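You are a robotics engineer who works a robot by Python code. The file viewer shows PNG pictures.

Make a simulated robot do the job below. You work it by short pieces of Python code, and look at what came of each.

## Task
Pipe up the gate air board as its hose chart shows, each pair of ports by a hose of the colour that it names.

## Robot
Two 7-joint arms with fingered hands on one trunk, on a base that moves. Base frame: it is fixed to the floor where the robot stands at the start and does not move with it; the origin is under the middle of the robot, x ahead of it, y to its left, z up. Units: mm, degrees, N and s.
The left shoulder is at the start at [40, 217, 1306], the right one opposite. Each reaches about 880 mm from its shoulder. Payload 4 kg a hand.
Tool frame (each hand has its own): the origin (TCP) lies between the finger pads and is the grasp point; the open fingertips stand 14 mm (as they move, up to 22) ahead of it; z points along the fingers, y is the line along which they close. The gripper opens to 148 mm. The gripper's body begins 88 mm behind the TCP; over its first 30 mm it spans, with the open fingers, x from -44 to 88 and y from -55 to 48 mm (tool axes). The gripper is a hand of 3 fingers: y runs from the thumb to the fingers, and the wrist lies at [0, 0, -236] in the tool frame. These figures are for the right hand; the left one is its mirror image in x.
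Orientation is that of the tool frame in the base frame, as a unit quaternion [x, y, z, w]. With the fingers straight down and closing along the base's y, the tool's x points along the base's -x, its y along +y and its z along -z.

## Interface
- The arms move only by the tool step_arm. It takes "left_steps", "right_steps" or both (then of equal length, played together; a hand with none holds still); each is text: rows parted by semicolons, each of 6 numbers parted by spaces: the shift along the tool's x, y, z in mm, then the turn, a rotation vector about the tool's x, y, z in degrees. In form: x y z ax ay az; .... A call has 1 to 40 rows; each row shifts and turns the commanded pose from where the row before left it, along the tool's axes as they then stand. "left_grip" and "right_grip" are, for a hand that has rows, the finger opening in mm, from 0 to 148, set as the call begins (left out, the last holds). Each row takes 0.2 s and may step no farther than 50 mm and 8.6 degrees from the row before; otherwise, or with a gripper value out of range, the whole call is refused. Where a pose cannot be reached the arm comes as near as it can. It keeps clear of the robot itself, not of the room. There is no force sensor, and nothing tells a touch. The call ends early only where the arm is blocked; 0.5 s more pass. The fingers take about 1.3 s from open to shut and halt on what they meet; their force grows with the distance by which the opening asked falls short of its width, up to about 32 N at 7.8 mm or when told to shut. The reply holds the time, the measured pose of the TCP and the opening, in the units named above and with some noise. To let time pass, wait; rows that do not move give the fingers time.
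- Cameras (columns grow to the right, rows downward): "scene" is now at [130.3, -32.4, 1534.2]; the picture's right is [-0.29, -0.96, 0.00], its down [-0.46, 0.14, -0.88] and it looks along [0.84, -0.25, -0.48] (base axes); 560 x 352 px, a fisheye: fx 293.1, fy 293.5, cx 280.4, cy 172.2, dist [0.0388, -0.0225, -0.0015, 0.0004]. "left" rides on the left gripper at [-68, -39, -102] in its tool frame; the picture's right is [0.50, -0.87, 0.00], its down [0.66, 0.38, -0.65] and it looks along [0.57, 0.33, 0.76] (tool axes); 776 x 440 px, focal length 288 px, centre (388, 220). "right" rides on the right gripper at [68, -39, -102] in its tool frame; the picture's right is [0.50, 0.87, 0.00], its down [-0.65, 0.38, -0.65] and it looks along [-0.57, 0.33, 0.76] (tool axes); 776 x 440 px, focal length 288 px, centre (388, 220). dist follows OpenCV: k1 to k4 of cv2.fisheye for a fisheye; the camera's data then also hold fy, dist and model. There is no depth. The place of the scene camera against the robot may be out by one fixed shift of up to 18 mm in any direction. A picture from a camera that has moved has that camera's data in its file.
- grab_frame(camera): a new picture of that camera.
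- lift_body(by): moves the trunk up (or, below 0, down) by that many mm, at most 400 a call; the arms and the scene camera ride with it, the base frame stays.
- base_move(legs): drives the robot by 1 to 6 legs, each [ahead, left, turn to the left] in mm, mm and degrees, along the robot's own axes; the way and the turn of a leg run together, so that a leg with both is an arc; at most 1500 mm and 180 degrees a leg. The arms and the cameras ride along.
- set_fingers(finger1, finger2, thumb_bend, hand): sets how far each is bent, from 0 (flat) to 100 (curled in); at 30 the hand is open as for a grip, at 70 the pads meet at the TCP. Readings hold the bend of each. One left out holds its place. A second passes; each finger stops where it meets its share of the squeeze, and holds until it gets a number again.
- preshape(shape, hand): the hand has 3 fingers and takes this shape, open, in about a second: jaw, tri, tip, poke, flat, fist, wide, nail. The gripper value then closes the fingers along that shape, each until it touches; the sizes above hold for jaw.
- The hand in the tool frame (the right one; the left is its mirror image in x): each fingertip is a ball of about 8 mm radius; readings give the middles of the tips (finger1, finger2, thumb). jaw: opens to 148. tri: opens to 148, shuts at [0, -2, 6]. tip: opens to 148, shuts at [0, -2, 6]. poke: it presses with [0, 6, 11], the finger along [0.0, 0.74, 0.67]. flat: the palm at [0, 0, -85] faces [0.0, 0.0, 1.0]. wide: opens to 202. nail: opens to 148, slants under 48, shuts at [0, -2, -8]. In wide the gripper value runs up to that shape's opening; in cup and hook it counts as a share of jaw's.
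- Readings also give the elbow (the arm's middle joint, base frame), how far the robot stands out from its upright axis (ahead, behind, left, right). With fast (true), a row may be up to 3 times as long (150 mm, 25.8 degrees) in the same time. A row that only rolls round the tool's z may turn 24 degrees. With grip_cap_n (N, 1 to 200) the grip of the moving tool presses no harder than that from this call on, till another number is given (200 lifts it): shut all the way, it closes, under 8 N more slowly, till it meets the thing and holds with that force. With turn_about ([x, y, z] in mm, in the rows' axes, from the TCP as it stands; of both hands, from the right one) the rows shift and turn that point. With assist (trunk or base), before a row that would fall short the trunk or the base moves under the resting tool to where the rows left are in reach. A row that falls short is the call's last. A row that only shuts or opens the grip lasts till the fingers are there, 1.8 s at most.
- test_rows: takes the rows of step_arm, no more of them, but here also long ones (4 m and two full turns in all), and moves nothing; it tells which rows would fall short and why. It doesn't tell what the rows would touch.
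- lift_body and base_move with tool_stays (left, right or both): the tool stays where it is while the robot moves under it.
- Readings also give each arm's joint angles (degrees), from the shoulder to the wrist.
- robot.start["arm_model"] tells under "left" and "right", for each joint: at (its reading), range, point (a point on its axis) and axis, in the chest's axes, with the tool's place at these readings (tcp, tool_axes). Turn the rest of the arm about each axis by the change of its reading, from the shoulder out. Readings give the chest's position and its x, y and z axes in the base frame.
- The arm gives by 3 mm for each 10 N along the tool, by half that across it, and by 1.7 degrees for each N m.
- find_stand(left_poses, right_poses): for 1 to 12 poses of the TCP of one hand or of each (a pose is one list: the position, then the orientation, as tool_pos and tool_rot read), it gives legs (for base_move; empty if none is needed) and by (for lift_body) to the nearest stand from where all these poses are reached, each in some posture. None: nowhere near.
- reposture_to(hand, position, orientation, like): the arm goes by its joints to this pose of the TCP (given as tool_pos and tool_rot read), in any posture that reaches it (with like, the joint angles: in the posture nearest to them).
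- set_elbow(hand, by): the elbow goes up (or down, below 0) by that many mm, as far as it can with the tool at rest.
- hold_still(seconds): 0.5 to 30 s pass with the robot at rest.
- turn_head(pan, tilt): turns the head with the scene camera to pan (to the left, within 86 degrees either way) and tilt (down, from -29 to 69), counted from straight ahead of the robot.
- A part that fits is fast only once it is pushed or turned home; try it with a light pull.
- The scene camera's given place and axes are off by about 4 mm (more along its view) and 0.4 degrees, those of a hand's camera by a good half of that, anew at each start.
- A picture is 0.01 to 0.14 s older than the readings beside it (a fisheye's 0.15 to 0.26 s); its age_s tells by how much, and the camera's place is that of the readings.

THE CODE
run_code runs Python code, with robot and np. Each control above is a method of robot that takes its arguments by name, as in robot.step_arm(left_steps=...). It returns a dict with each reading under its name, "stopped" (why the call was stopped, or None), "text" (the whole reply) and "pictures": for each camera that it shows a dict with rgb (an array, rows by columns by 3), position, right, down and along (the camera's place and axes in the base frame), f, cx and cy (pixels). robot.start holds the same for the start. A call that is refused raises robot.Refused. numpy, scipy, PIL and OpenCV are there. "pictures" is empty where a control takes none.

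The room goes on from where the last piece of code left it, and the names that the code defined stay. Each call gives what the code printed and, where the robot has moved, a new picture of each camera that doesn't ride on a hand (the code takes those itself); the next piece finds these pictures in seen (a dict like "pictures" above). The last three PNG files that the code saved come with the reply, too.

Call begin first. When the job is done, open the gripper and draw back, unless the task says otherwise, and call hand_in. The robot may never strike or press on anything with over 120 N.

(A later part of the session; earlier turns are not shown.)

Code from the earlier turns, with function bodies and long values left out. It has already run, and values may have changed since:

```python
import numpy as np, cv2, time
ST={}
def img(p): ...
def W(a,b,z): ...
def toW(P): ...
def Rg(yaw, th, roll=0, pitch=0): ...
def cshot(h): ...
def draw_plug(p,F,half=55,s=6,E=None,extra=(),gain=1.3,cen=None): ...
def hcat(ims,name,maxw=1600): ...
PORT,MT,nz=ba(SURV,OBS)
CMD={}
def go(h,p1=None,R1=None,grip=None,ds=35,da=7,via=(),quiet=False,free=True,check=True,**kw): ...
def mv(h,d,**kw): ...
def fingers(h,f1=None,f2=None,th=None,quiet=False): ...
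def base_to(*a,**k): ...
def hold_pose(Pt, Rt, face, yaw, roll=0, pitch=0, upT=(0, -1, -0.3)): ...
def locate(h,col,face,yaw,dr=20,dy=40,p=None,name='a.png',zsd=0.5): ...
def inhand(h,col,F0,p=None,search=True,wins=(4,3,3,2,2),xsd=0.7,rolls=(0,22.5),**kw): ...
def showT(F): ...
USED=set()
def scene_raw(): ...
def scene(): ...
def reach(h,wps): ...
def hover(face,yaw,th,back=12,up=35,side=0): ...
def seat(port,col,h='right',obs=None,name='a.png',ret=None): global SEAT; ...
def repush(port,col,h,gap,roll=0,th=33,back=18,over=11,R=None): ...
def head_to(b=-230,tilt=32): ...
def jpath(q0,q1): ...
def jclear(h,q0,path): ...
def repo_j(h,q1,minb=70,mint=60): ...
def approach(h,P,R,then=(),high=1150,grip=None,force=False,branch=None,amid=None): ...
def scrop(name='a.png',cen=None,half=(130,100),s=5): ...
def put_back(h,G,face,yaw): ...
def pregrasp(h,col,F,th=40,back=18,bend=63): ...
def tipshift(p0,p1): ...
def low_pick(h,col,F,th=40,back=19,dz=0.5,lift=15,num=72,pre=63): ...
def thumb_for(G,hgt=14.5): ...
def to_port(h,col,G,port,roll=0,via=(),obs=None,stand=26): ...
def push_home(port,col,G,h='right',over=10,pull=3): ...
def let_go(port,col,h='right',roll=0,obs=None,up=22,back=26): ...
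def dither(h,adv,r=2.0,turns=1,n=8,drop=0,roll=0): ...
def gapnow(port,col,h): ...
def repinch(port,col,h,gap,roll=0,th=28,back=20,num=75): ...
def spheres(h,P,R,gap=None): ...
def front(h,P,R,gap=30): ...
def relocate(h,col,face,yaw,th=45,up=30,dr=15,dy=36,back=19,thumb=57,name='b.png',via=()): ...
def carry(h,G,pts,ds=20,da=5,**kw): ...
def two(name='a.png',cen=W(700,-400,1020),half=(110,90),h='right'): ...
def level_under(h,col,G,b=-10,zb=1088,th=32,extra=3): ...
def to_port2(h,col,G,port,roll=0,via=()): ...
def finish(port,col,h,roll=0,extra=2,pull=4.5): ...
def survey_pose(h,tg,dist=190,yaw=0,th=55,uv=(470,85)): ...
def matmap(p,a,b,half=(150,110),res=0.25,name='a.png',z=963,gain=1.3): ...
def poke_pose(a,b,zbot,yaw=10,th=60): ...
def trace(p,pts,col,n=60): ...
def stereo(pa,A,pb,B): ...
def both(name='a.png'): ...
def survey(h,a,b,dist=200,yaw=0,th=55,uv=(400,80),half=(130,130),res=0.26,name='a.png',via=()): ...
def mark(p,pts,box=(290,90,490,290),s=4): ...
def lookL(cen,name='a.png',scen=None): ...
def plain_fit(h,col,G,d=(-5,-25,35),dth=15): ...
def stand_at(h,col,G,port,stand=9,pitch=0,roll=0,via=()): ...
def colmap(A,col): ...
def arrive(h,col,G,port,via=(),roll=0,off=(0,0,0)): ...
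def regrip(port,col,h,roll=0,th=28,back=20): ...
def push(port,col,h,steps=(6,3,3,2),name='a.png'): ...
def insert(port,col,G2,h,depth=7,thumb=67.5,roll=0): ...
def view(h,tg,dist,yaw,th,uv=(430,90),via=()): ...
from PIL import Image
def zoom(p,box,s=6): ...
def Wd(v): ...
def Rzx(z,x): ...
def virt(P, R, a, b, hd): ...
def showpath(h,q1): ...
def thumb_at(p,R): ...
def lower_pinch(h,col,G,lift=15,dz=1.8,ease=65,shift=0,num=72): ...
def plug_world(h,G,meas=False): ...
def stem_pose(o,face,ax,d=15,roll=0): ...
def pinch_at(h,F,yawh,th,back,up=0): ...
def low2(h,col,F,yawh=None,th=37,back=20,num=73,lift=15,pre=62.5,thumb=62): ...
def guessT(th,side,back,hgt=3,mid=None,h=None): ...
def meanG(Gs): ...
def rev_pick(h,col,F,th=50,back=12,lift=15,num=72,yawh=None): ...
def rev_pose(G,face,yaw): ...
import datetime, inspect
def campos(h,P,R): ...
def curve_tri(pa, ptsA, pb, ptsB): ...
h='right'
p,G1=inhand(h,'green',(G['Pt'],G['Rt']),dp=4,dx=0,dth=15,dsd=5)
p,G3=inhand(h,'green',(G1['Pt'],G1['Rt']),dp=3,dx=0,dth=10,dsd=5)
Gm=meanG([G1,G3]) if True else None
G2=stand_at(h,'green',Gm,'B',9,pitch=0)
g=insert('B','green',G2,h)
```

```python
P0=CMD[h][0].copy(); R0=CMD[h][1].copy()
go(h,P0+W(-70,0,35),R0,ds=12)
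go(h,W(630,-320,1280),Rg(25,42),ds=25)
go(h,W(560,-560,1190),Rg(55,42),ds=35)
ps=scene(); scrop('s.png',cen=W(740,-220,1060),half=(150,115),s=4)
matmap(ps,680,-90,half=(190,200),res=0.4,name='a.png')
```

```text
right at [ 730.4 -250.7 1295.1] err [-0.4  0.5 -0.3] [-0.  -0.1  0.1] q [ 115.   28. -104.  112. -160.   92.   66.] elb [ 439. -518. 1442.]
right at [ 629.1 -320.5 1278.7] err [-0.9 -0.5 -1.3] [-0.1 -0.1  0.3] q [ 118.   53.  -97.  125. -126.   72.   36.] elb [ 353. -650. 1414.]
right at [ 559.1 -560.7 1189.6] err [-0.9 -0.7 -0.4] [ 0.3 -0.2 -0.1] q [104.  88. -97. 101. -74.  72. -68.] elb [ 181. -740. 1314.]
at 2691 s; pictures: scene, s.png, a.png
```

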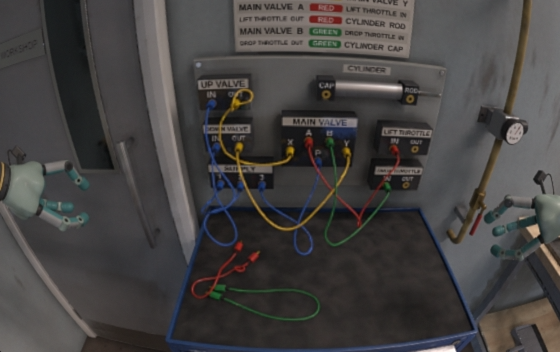

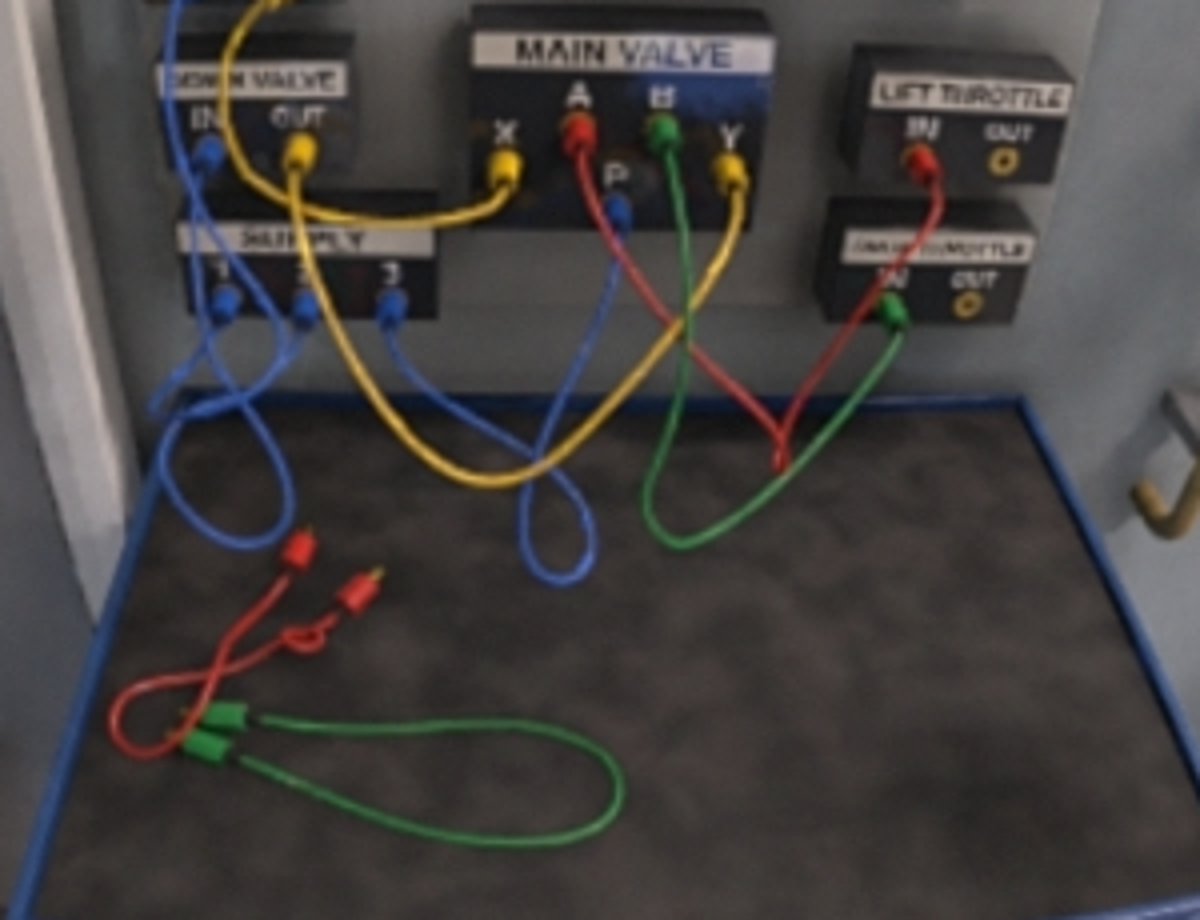

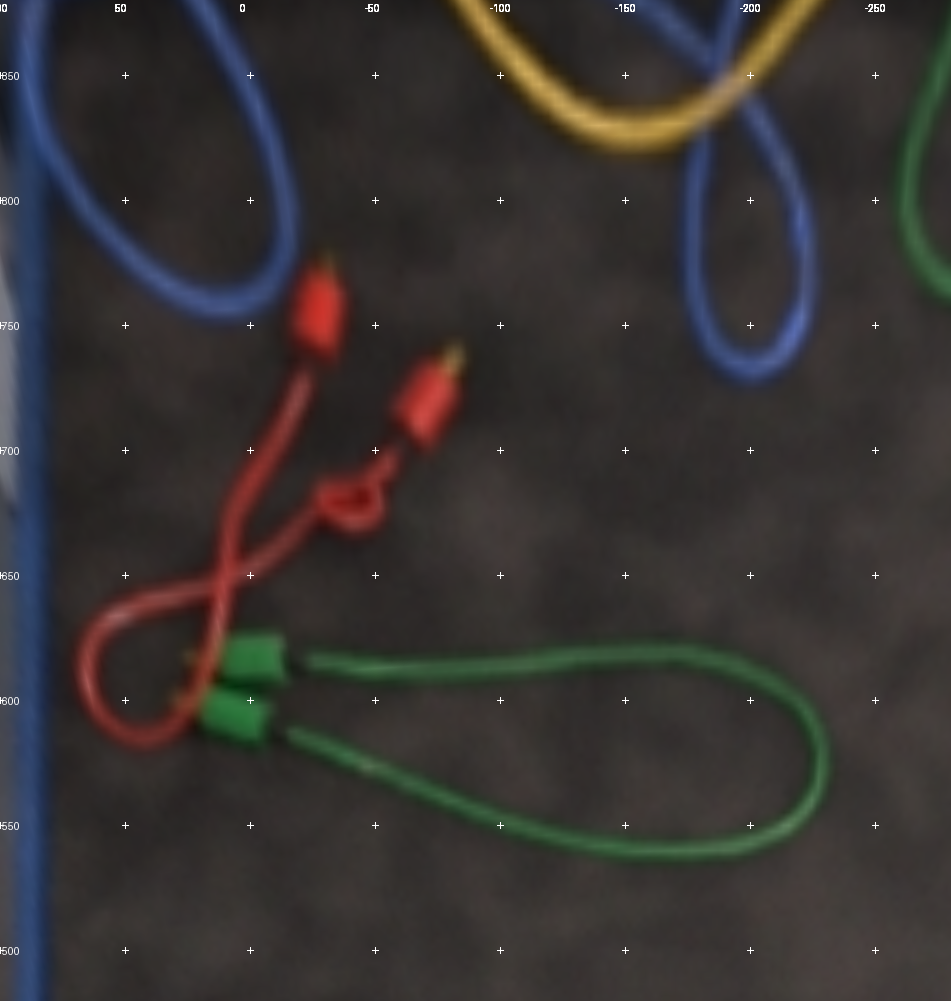

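```python
fingers(h,58,58,57,quiet=True)
P,R=hover(W(596,15,968),74,42,35,32,side=-8)
via=[(W(540,-400,1120),Rg(65,42)),(W(555,-150,1060),Rg(72,42))]
print(toW(P),campos(h,P,R)); print(reach(h,via+[(P,R)])[:200])
go(h,P,R,via=via,ds=30,da=6)
pa=cshot(h); hcat([img(pa).resize((1100,624),Image.BICUBIC),zoom(pa,(280,80,440,240),4)],'a.png')
```

```text
[ 594.9  -17.7 1012.6] [ 646.6  -84.3 1109.8]
every row is in reach
right fingertips at the last pose, as now bent (base frame): [[612.0, 102.0, 996.0], [556.0, 106.0, 997.0], [586.0, 137.0, 1033.0]]
right at [ 594.7  -17.  1012.6] err [-0.3  0.8  0. ] [ 0.   0.3 -0.1] q [  81.   16. -103.   98. -126.   34.   12.] elb [ 485. -451. 1245.]
at 2698 s; pictures: scene, a.png
```

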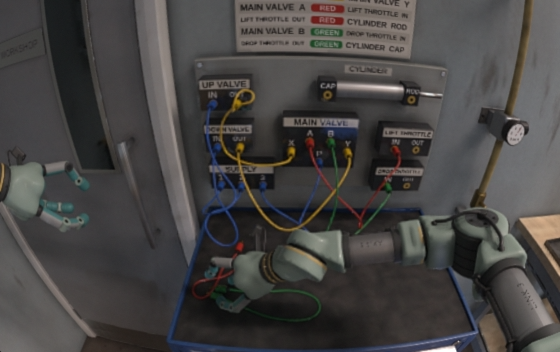

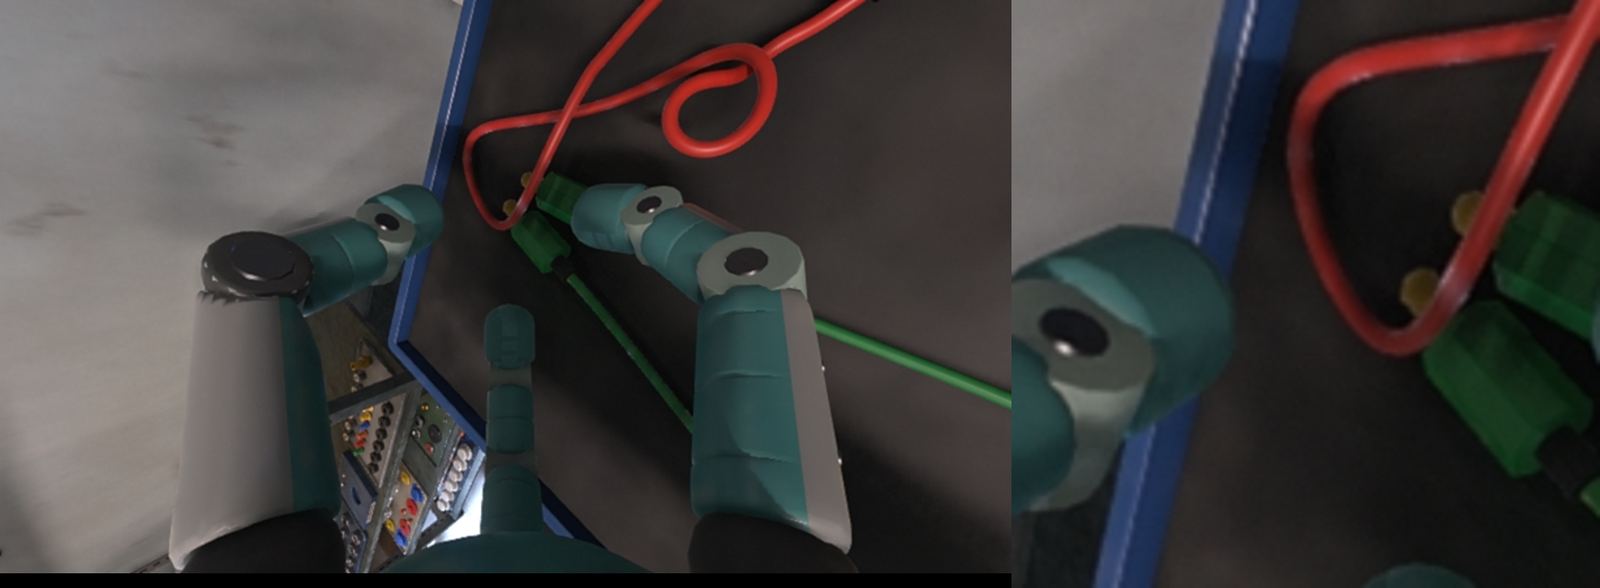

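```python
Fn=locate(h,'green',W(596,15,968),72,dr=8,dy=16,p=pa,name='a.png')
try:
    Ff=locate(h,'green',W(616,10,968),90,dr=6,dy=16,p=pa,name='b.png')
except Exception as e: print(e)
for uv in [(410,200),(440,226),(490,290),(590,243)]:
    pass
matmap(pa,600,-20,half=(70,90),res=0.2,name='c.png',z=966,gain=2.0)
```

```text
score 1.20 face [595.1  16.3 968. ] yaw 72.9 pitch 0.3 n 72 19 med 0.13 inl 0.97 sd [0.1 0.1 0.2 1.3 0.4 0.3]
score 0.87 face [613.8  10.8 968. ] yaw 90.8 pitch 0.2 n 54 14 med 0.09 inl 0.98 sd [0.1 0.1 0.2 1.  0.4 0.2]
at 2698 s; pictures: a.png, b.png, c.png
```

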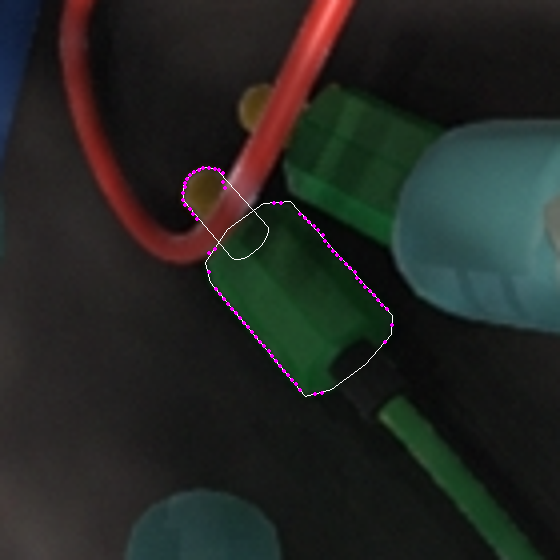

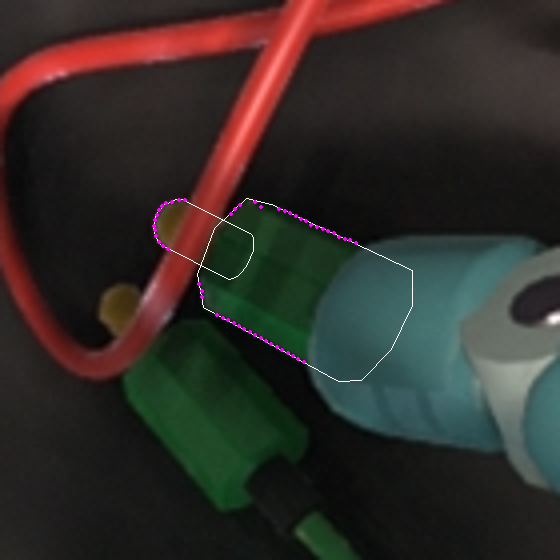

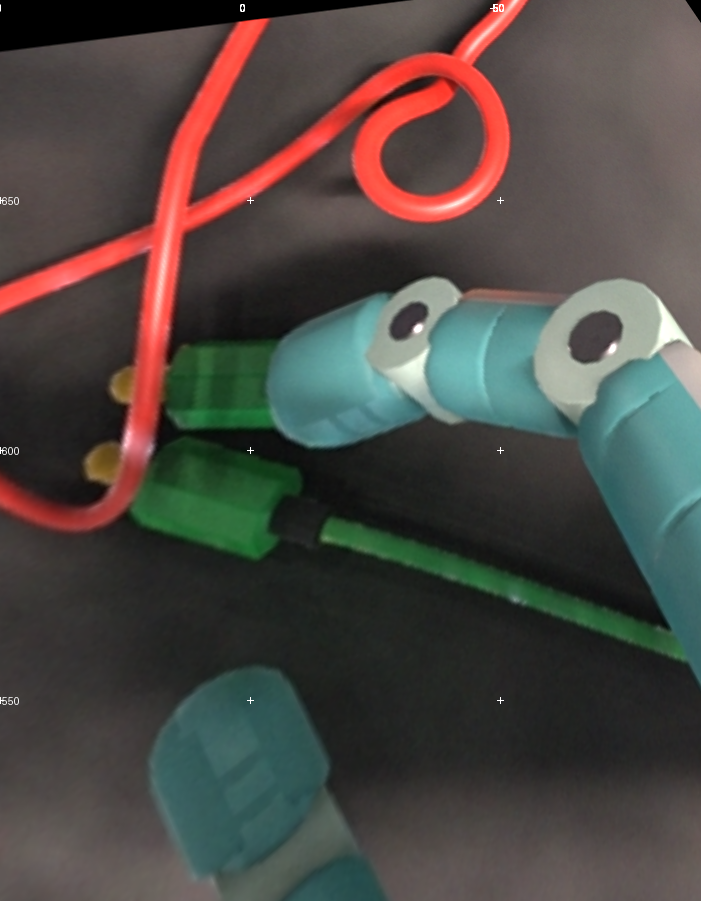

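```python
fingers(h,63,63,57)
tips=np.array(ST['right_fingertips']); half=(tips[0][0]-tips[1][0])/2; print(half)
def pinch_off(back,up,lat,th=42):
    P,R=pinch_at(h,Fn,73,th,back,up); return P+R[:,0]*lat,R
lat=15-half
go(h,*pinch_off(37,16,lat),ds=10,quiet=True,free=False)
go(h,*pinch_off(37,1.0,lat),ds=6,free=False)
pa=cshot(h); zoom(pa,(290,90,470,270),4).save('a.png')
```

```text
right bend [63.0, 63.0, 56.0] tips [[17.5, 9.8, 5.6], [-18.0, 9.4, 6.0], [-0.7, -33.5, 5.7]]
17.75
right at [581.6 -15.  980.7] err [-0.7  1.1  0.1] [-0.2 -0.   0. ] q [  76.   16. -103.   99. -135.   35.   17.] elb [ 478. -450. 1215.]
at 2702 s; pictures: scene, a.png
```

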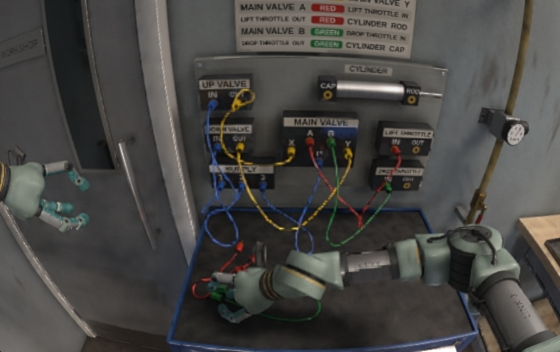

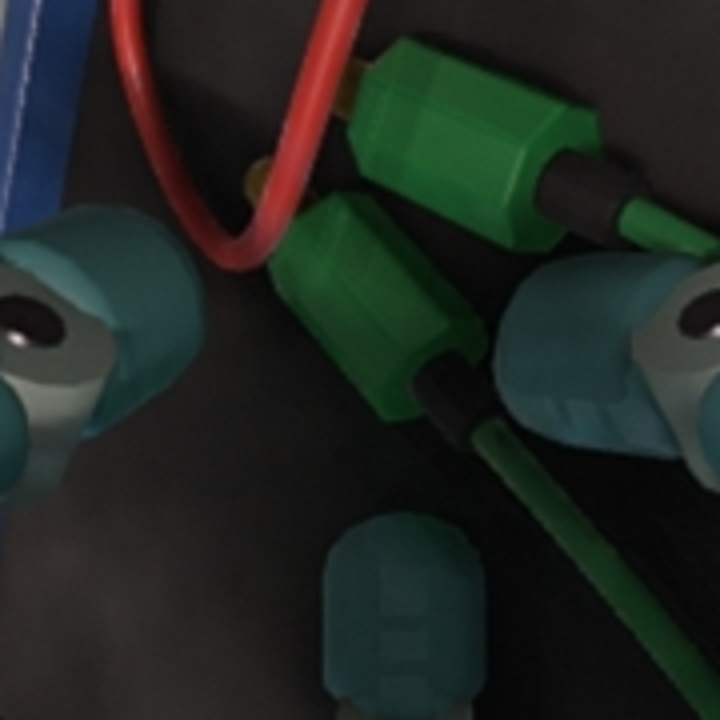

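```python
fingers(h,65,65,57,quiet=True)
go(h,*pinch_off(33.5,0.6,-1.0),ds=6,free=False,quiet=True)
fingers(h,66.8,66.8,57)
go(h,*pinch_off(32,0.0,0),ds=6,free=False,quiet=True)
fingers(h,70,70)
pa=cshot(h); i1=zoom(pa,(290,90,470,270),3)
mv(h,Wd((-10,-30,1)),ds=8,free=False,quiet=True)
mv(h,Wd((-22,-45,0)),ds=8,free=False)
pa=cshot(h); hcat([i1,zoom(pa,(250,50,520,270),2.5)],'a.png'); print(ST['right_fingertips'])
```

```text
right bend [66.0, 66.0, 56.0] tips [[13.2, 8.5, 6.8], [-12.8, 8.0, 5.8], [-0.7, -33.5, 5.7]]
right bend [70.0, 69.0, 56.0] tips [[7.8, 1.9, 6.7], [-8.3, 4.4, 8.2], [-0.7, -33.5, 5.7]]
right at [568.4 -91.4 980.6] err [-2.4  2.1  0.7] [-0.2  0.2  0.2] q [  77.   28. -104.  108. -134.   33.   15.] elb [ 461. -525. 1220.]
Traceback (most recent call last):
  File "code377", line 9, in <module>
    pa=cshot(h); hcat([i1,zoom(pa,(250,50,520,270),2.5)],'a.png'); print(ST['right_fingertips'])
                          ~~~~^^^^^^^^^^^^^^^^^^^^^^^^^
  File "code238", line 2, in zoom
    return Image.fromarray(p['rgb']).crop(box).resize(((box[2]-box[0])*s,(box[3]-box[1])*s),Image.BICUBIC)
           ~~~~~~~~~~~~~~~~~~~~~~~~~~~~~~~~~~~~~~~~~~^^^^^^^^^^^^^^^^^^^^^^^^^^^^^^^^^^^^^^^^^^^^^^^^^^^^^
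TypeError: 'float' object cannot be interpreted as an integer
at 2710 s; pictures: scene
```

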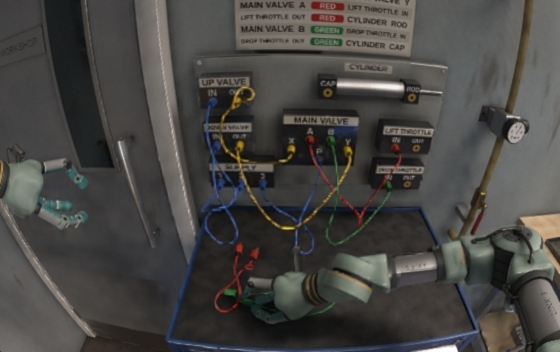

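```python
pa=cshot(h); hcat([i1,zoom(pa,(230,30,520,270),3)],'a.png'); print(ST['right_fingertips'])
ps=scene(); matmap(ps,650,-90,half=(150,170),res=0.4,name='b.png')
```

```text
[[9.3, 2.5, 6.8], [-8.0, 3.7, 6.1], [-0.7, -33.5, 5.7]]
at 2711 s; pictures: scene, a.png, b.png
```

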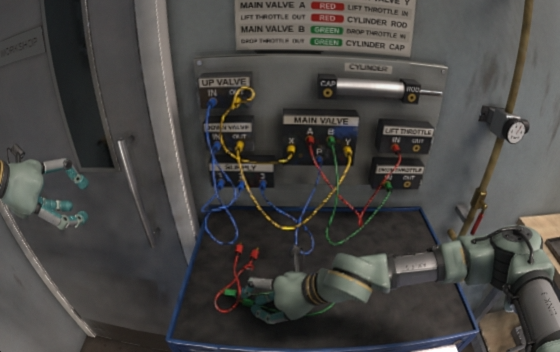

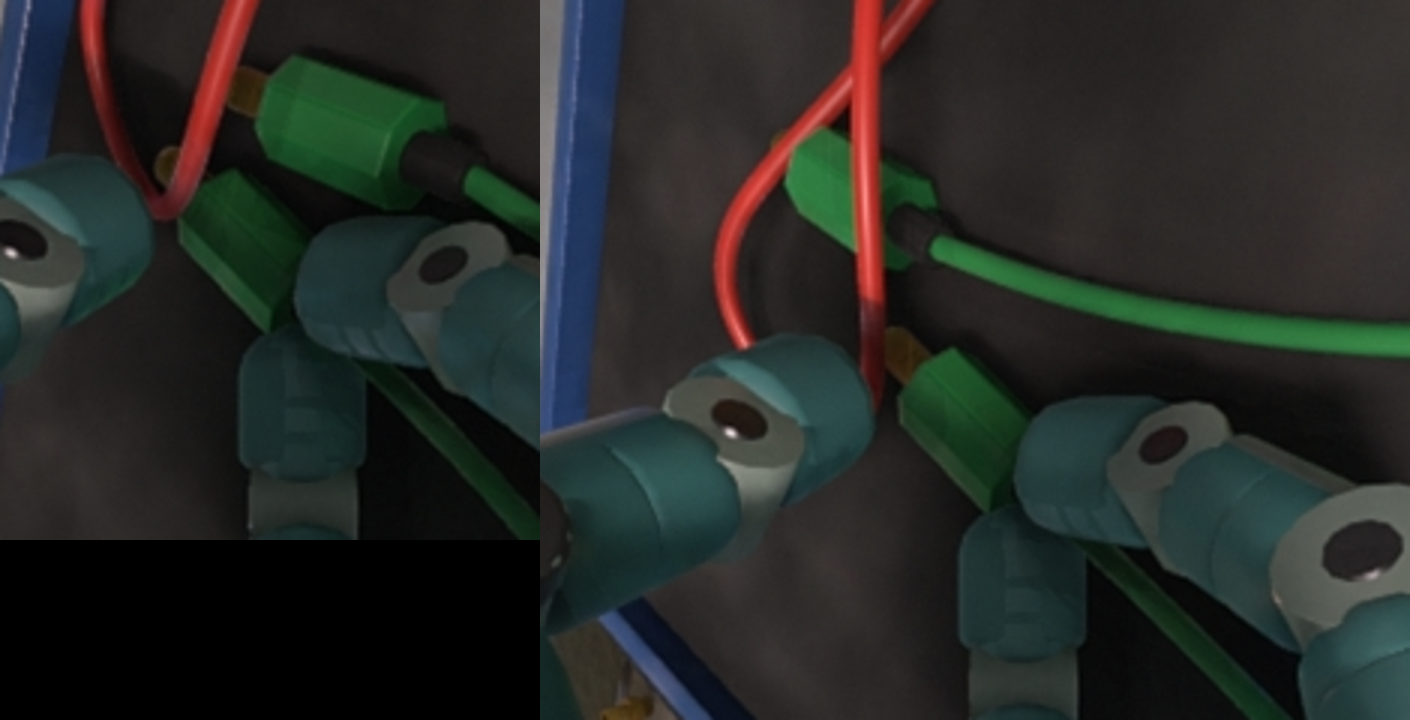

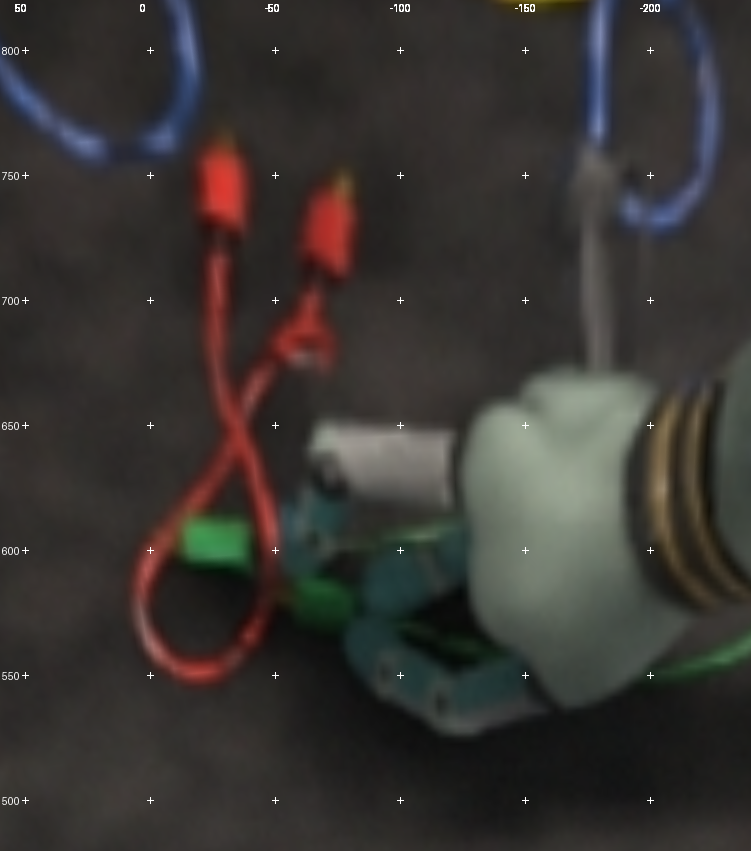

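```python
mv(h,Wd((-12,-40,0.5)),ds=8,free=False)
fingers(h,62,62,57,quiet=True)
mv(h,Wd((0,0,22)),ds=8,quiet=True)
fingers(h,58,58,57,quiet=True)
F=locate(h,'green',W(566,-100,968),73,dr=14,dy=24,name=None)
hcat([img(F['pic']).resize((1100,624),Image.BICUBIC),draw_plug(F['pic'],F,60,4,F['E'][0])],'a.png')
```

```text
right at [ 567.3 -135.2  979.7] err [-0.3 -0.  -0.7] [-0.2  0.2  0.2] q [  78.   34. -107.  111. -131.   29.   12.] elb [ 445. -558. 1236.]
score 1.17 face [573.8 -95.  967.9] yaw 81.5 pitch 0.1 n 58 4 med 0.13 inl 1.00 sd [0.1 0.2 0.2 1.8 0.5 0.3]
at 2717 s; pictures: scene, a.png
```

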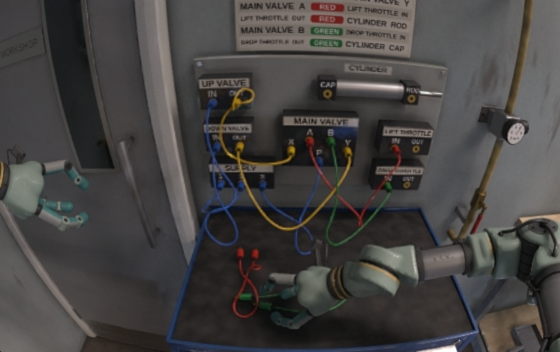

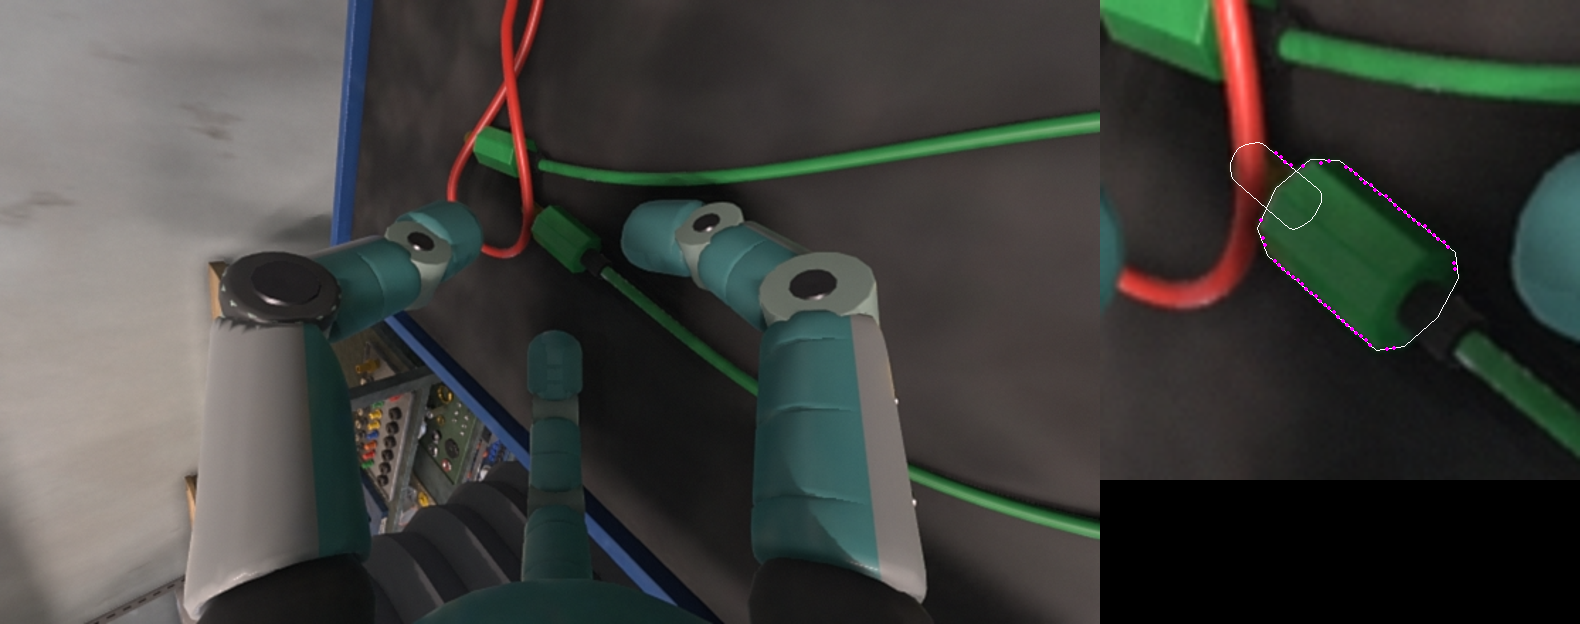

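```python
matmap(F['pic'],590,-110,half=(70,90),res=0.2,name='c.png',z=964,gain=2.0)
```

```text
at 2717 s; pictures: c.png
```

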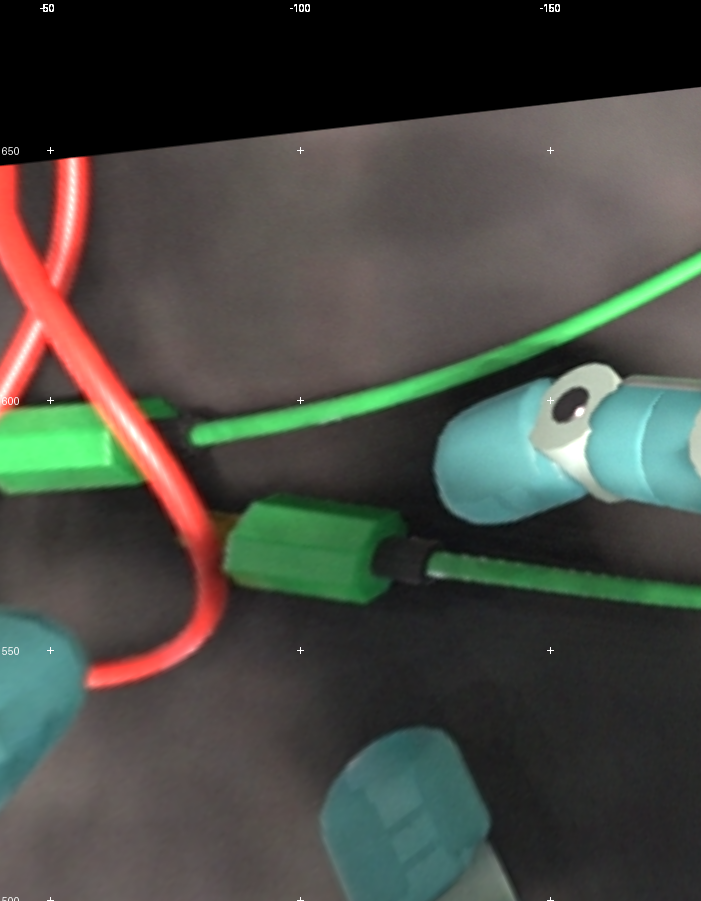

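```python
G=low2(h,'green',F,back=19,lift=4,pre=63)
mv(h,Wd((-4,-30,3)),ds=8,free=False)
mv(h,Wd((0,-10,25)),ds=8,free=False,quiet=True)
p,G1=inhand(h,'green',(G['Pt'],G['Rt']),dp=4,dx=0,dth=15,dsd=5); showT(G1); print(ST['right_fingertips'])
hcat([img(p).resize((1100,624),Image.BICUBIC),draw_plug(p,G1,55,4,G1['E'][0],gain=1.5)],'a.png')
```

```text
score 1.13 face [573.1 -95.9 968.1] yaw 81.5 pitch 0.1 n 50 11 med 0.12 inl 0.92 sd [0.1 0.1 0.2 1.7 0.4 0.4]
score 1.17 face [573.5 -96.8 967.9] yaw 81.3 pitch 0.1 n 53 9 med 0.14 inl 0.98 sd [0.1 0.1 0.2 1.2 0.5 0.5]
right at [ 569.3 -114.1  980.4] err [-1.6  0.2  0.1] [-0.1 -0.2 -0. ] q [  84.   29. -118.  104.  -94.   11.  -16.] elb [ 462. -531. 1263.]
right bend [66.0, 67.0, 56.0] tips [[13.8, 3.0, 8.8], [-12.9, 4.3, 7.4], [-0.7, -33.5, 5.7]]
   in tool: face [-4.  -3.3 32.9] tip [-6.6 -7.2 46.1] theta 16.5 side -10.5 pinch [-26.6  -0.    0.8] n 39 8 med 0.36 sd [0.5 0.6 0.7 2.3 1.  0.4]
[[13.8, 3.0, 8.8], [-12.5, 3.6, 6.4], [0.3, -23.2, 5.9]]
right at [ 573.5 -144.   986.7] err [ 0.   0.3 -0.4] [-0.  -0.1  0. ] q [  83.   35. -114.  105.  -84.   16.  -32.] elb [ 445. -567. 1257.]
   in tool: face [ 0.2 -6.7 24.5] tip [  0.1 -15.2  35.6] theta 37.3 side -0.5 pinch [-19.5  -0.7   2.2] n 59 25 med 0.21 sd [0.4 0.4 0.5 1.3 0.6 0.3]
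[[13.8, 3.0, 8.8], [-12.5, 3.6, 6.4], [0.3, -23.2, 5.9]]
at 2732 s; pictures: scene, b.png, a.png
```

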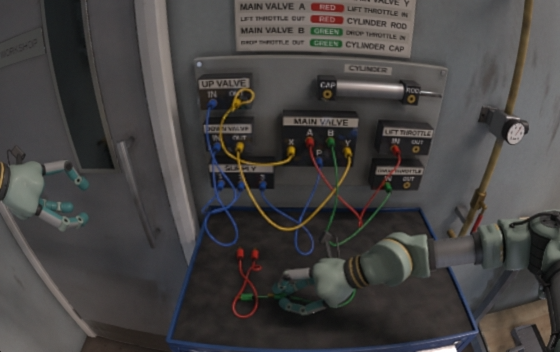

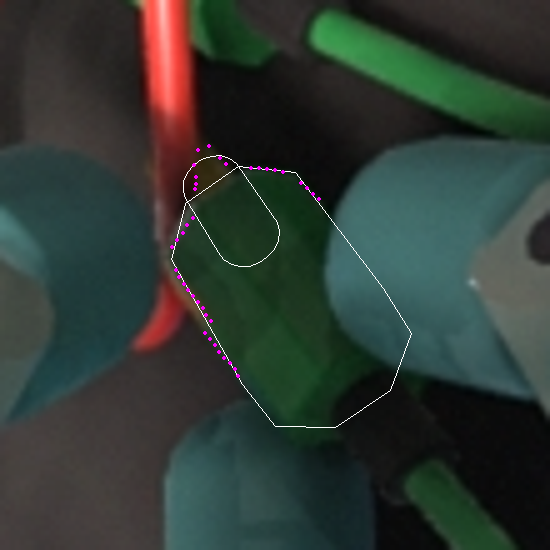

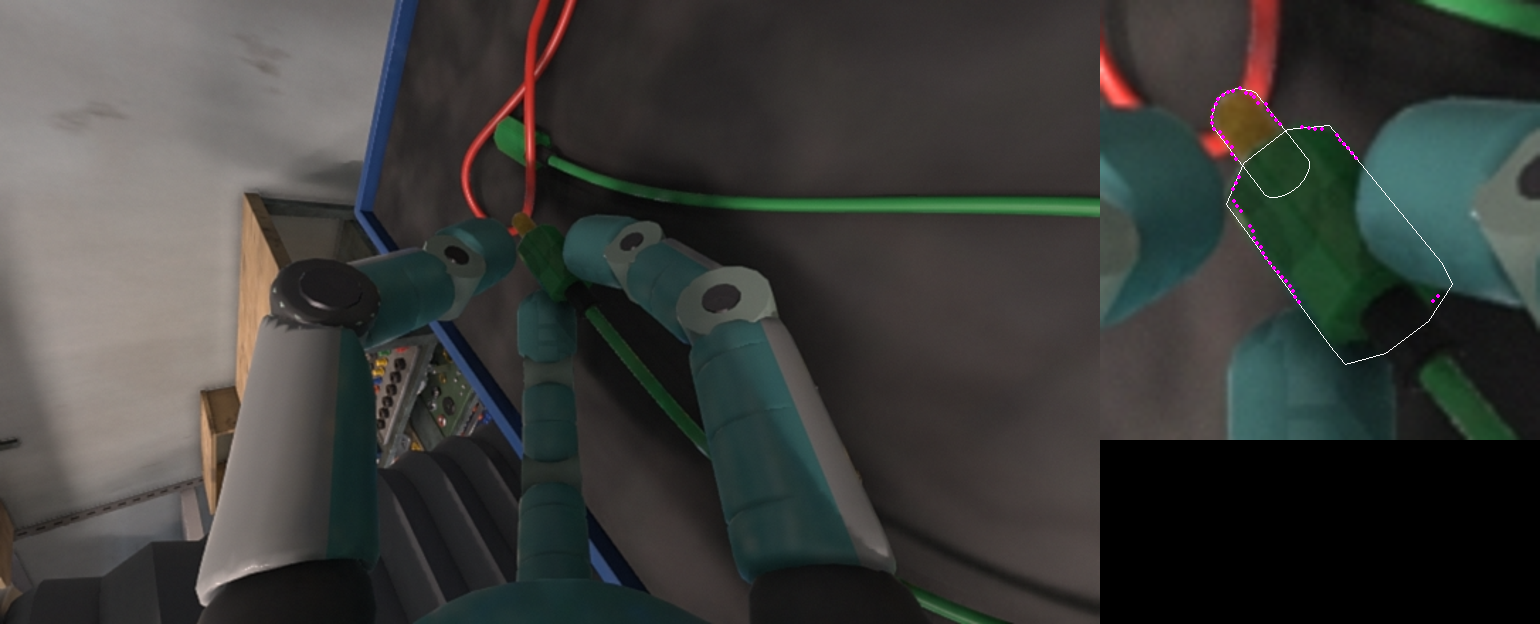

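```python
G=G1
fingers(h,th=63.5,quiet=True)
pts=[(560,-280,1050,70),(565,-430,1070,58),(570,-530,1080,50)]
carry(h,G,pts,ds=14,da=4)
p,G1=inhand(h,'green',(G['Pt'],G['Rt']),dp=4,dx=0,dth=15,dsd=5); showT(G1); print(ST['right_fingertips'])
img(p).save('r.png')
ps=scene(); matmap(ps,650,-250,half=(190,340),res=0.6,name='b.png')
```

```text
right at [ 554.2 -548.6 1088.4] err [-0.3 -0.8 -1.1] [0.4 0.1 0.2] q [  90.   90. -104.  107.  -60.   43.  -71.] elb [ 163. -741. 1298.]
   in tool: face [-0.4 -7.6 25.2] tip [ -1.  -16.   36.4] theta 37.1 side -2.2 pinch [-20.7  -0.4   1.9] n 42 17 med 0.15 sd [0.1 0.6 0.5 1.8 0.7 0.5]
[[13.8, 3.0, 8.8], [-12.5, 3.6, 6.4], [0.1, -20.7, 5.3]]
at 2740 s; pictures: scene, r.png, b.png
```

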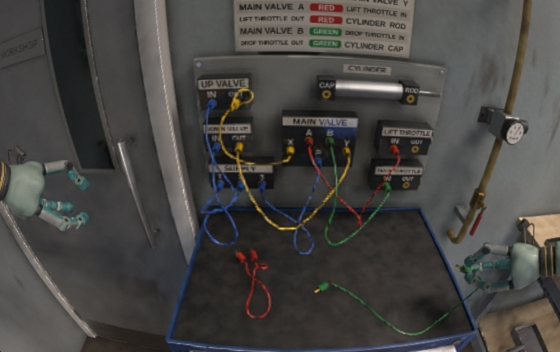

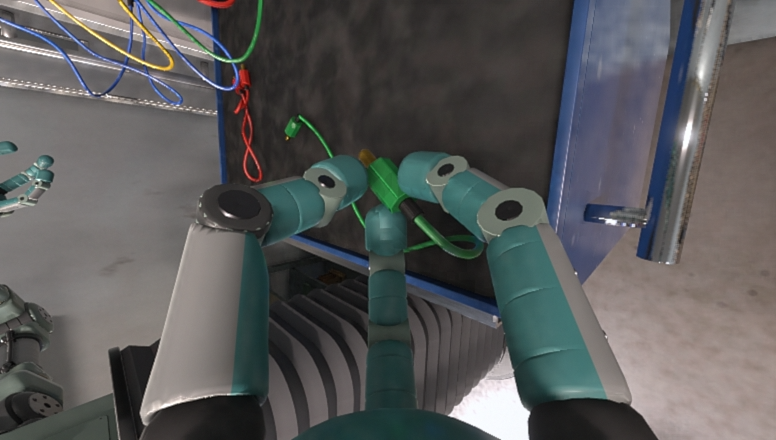

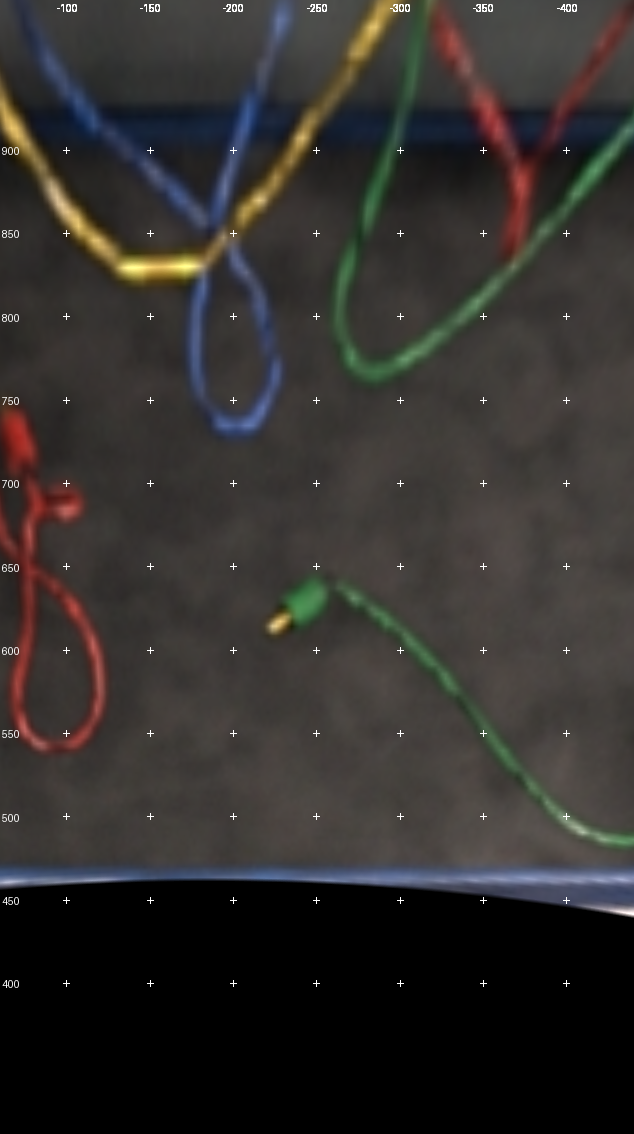

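```python
carry(h,G,[(560,-620,1085,50)],ds=14,da=4)
ps=scene(); matmap(ps,650,-330,half=(260,200),res=0.5,name='b.png')
wps=[hold_pose(G['Pt'],G['Rt'],W(*p[:3]),p[3]) for p in [(620,-560,1110,35),(690,-500,1120,15),(750,-478,1115,0)]]+[hold_pose(G['Pt'],G['Rt'],PORT['ROUT']+W(-40,0,0),0),hold_pose(G['Pt'],G['Rt'],PORT['ROUT']+W(10,0,0),0)]
print(reach(h,wps)[:400])
```

```text
right at [ 544.4 -636.8 1091.9] err [-0.2  1.  -2.6] [ 0.3  0.1 -0. ] q [  88.   92. -102.   91.  -53.   59.  -92.] elb [ 150. -743. 1301.]
every row is in reach
right fingertips at the last pose, as now bent (base frame): [[924.0, -300.0, 1105.0], [918.0, -274.0, 1105.0], [935.0, -283.0, 1126.0]]
at 2743 s; pictures: scene, b.png
```

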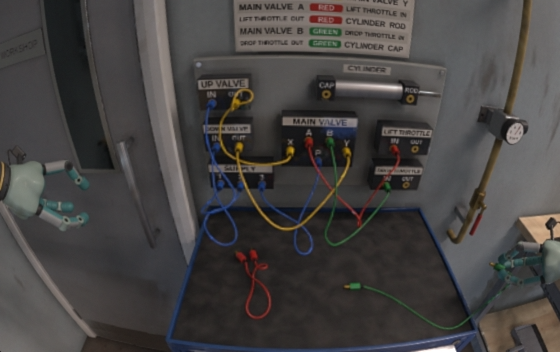

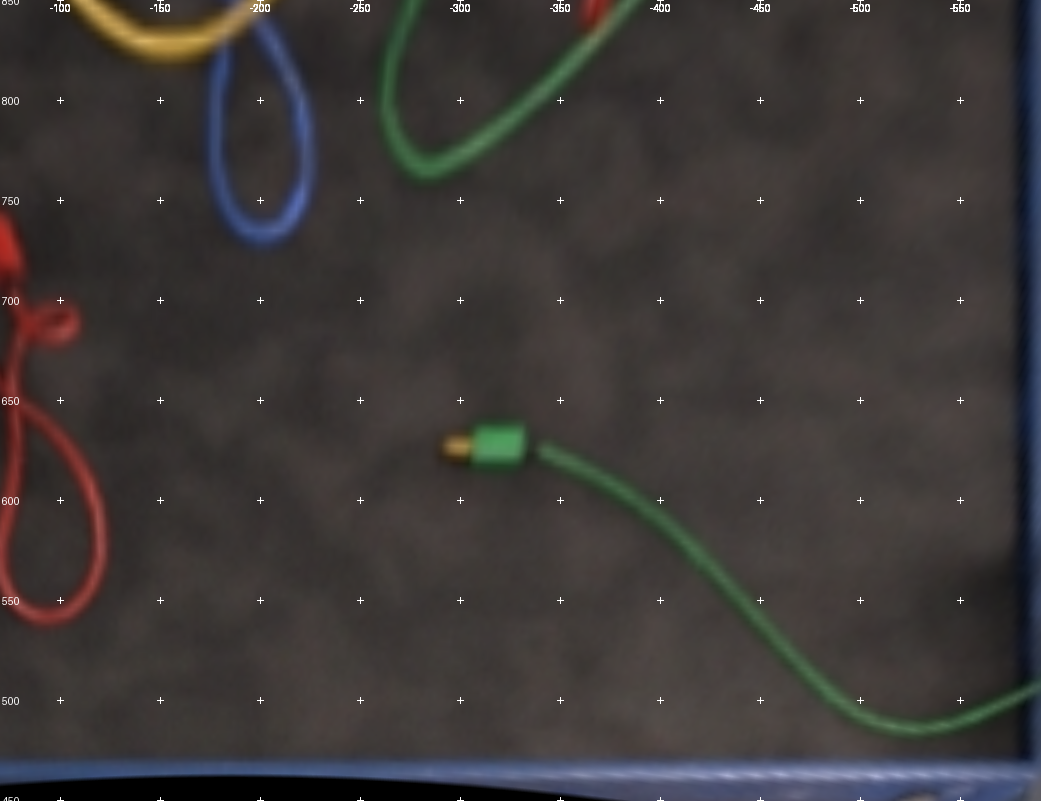

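```python
G2=arrive(h,'green',G,'ROUT',via=[(620,-560,1110,35),(690,-500,1120,15),(750,-478,1115,0)])
p=cshot(h); img(p).save('r.png')
```

```text
right at [ 784.5 -474.7 1113.1] err [-0.5  1.4 -0.7] [ 0.3 -0.1  0.3] q [  91.   53. -100.   98. -155.   58.   52.] elb [ 381. -651. 1303.]
   in tool: face [-0.7 -6.6 26.5] tip [ -1.6 -14.7  37.9] theta 35.3 side -3.6 pinch [-21.2   0.2   2.8] n 40 18 med 0.11 sd [0.3 0.4 0.4 4.  0.6 0.4]
[[13.8, 3.0, 8.8], [-12.5, 3.6, 6.4], [0.1, -20.7, 5.3]]
right at [ 800.3 -475.9 1113. ] err [ 0.2 -0.4 -1.2] [ 0.2 -0.1 -0. ] q [  90.   50.  -99.   96. -160.   61.   56.] elb [ 392. -638. 1298.]
   rings [('ROUT', 9.68, 49)] cam fix [ 0.1 -0.4 -0.1]
   tip-port [-8.7  0.8 -1. ] yaw 0.1 pitch 0.1
   rings [('LOUT', 9.67, 49), ('ROUT', 9.68, 45)] cam fix [-0.  -0.4  0.3]
   tip-port [-8.5  0.1  0.3] yaw 0.0 pitch 0.1
at 2752 s; pictures: scene, a.png, r.png
```

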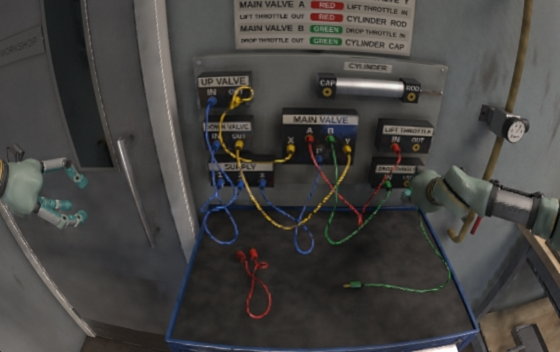

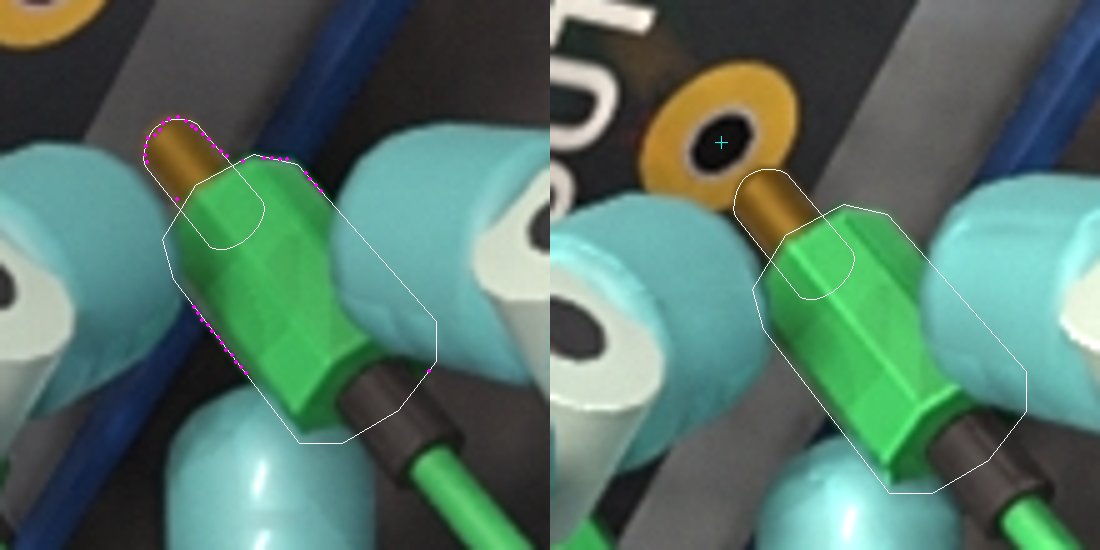

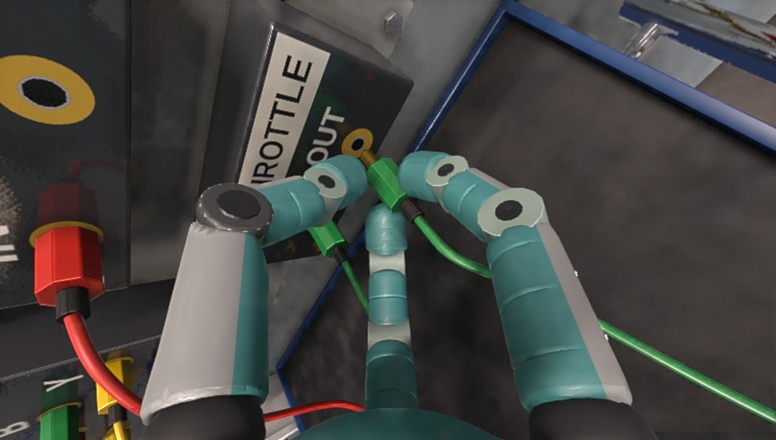

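```python
print(robot.start['arm_model']['right'].keys() if isinstance(robot.start['arm_model']['right'],dict) else robot.start['arm_model']['right'])
P0,R0=CMD[h]
print(reach(h,[(P0+W(30,0,0),R0),(W(820,-476,1112),Rg(0,28)),(W(835,-476,1108),Rg(0,28)),(W(800,-476,1135),Rg(0,28))])[:500])
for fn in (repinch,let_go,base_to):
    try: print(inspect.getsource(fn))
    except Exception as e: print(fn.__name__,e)
```

```text
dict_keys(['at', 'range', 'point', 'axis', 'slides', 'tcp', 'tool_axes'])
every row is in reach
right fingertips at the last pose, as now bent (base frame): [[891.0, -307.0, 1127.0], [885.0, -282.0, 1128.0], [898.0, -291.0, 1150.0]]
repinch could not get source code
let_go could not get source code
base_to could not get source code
at 2752 s; pictures: scene
```

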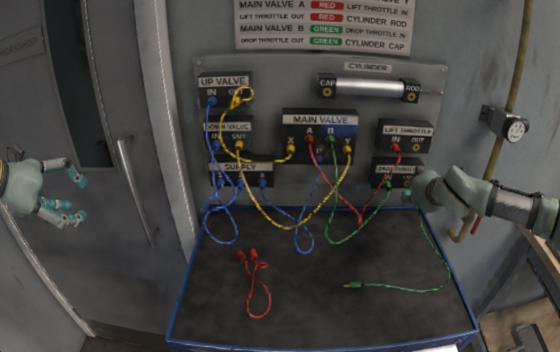

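```python
print(robot.start['arm_model']['right']['range'])
g=insert('ROUT','green',G2,h); print(g,USED)
```

```text
[[-66.0, 170.0], [-23.0, 147.0], [-147.0, 147.0], [2.0, 144.0], [-164.0, 164.0], [-164.0, 164.0], [-172.0, 172.0]]
right at [ 814.1 -475.3 1113.9] err [-1.5  1.3 -0.8] [ 0.2 -0.   0.2] q [  90.   48.  -99.   92. -158.   59.   54.] elb [ 400. -630. 1296.]
   rings [] cam fix [0. 0. 0.]
   tip-port [ 5.7 -0.5 -0.1] yaw 0.1 pitch -0.1
right bend [65.0, 67.0, 67.0] tips [[13.8, 3.0, 8.8], [-12.9, 5.3, 7.4], [-0.4, -14.2, 6.0]]
  seat ROUT right [-6.1  0.2  0. ] coarse 2.0 n 22 med 0.10 []
     yield [-1.5 -0.3  0.2] [[15.0, 3.9, 8.7], [-10.5, 4.8, 6.7], [-0.4, -14.2, 6.0]]
  seat ROUT right [-4.7 -0.6 -0.5] coarse 1.0 n 21 med 0.15 ['LOUT']
     yield [-3.8  1.   0.2] [[14.8, 4.2, 9.2], [-11.5, 5.6, 7.0], [-0.4, -14.2, 6.0]]
  seat ROUT right [0.6 0.1 0.2] coarse 0.0 n 20 med 0.20 ['LOUT']
     yield [-1.9  1.9  2.4] [[13.9, 5.1, 7.8], [-11.6, 6.4, 6.5], [-0.4, -14.2, 6.0]]
gap -0.554254570921554
  push yield [-3.3  2.1  2.6]
  seat ROUT right [-0.9  0.3  0.1] coarse 0.0 n 17 med 0.15 []
     yield [2.8 1.3 0.2] [[14.2, 2.6, 8.0], [-13.4, 4.0, 7.2], [-0.4, -14.2, 6.0]]
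  gap under pull 0.8907631494866024
  seat ROUT right [-0.4  0.  -0.1] coarse 0.0 n 61 med 0.11 ['LOUT']
-0.554254570921554 {'RIN', 'S3', 'UIN', 'A', 'P', 'ROUT', 'B', 'DOUT', 'S2', 'DIN', 'X', 'S1', 'Y', 'UOUT', 'LIN'}
at 2777 s; pictures: scene, b.png, c.png, a.png
```

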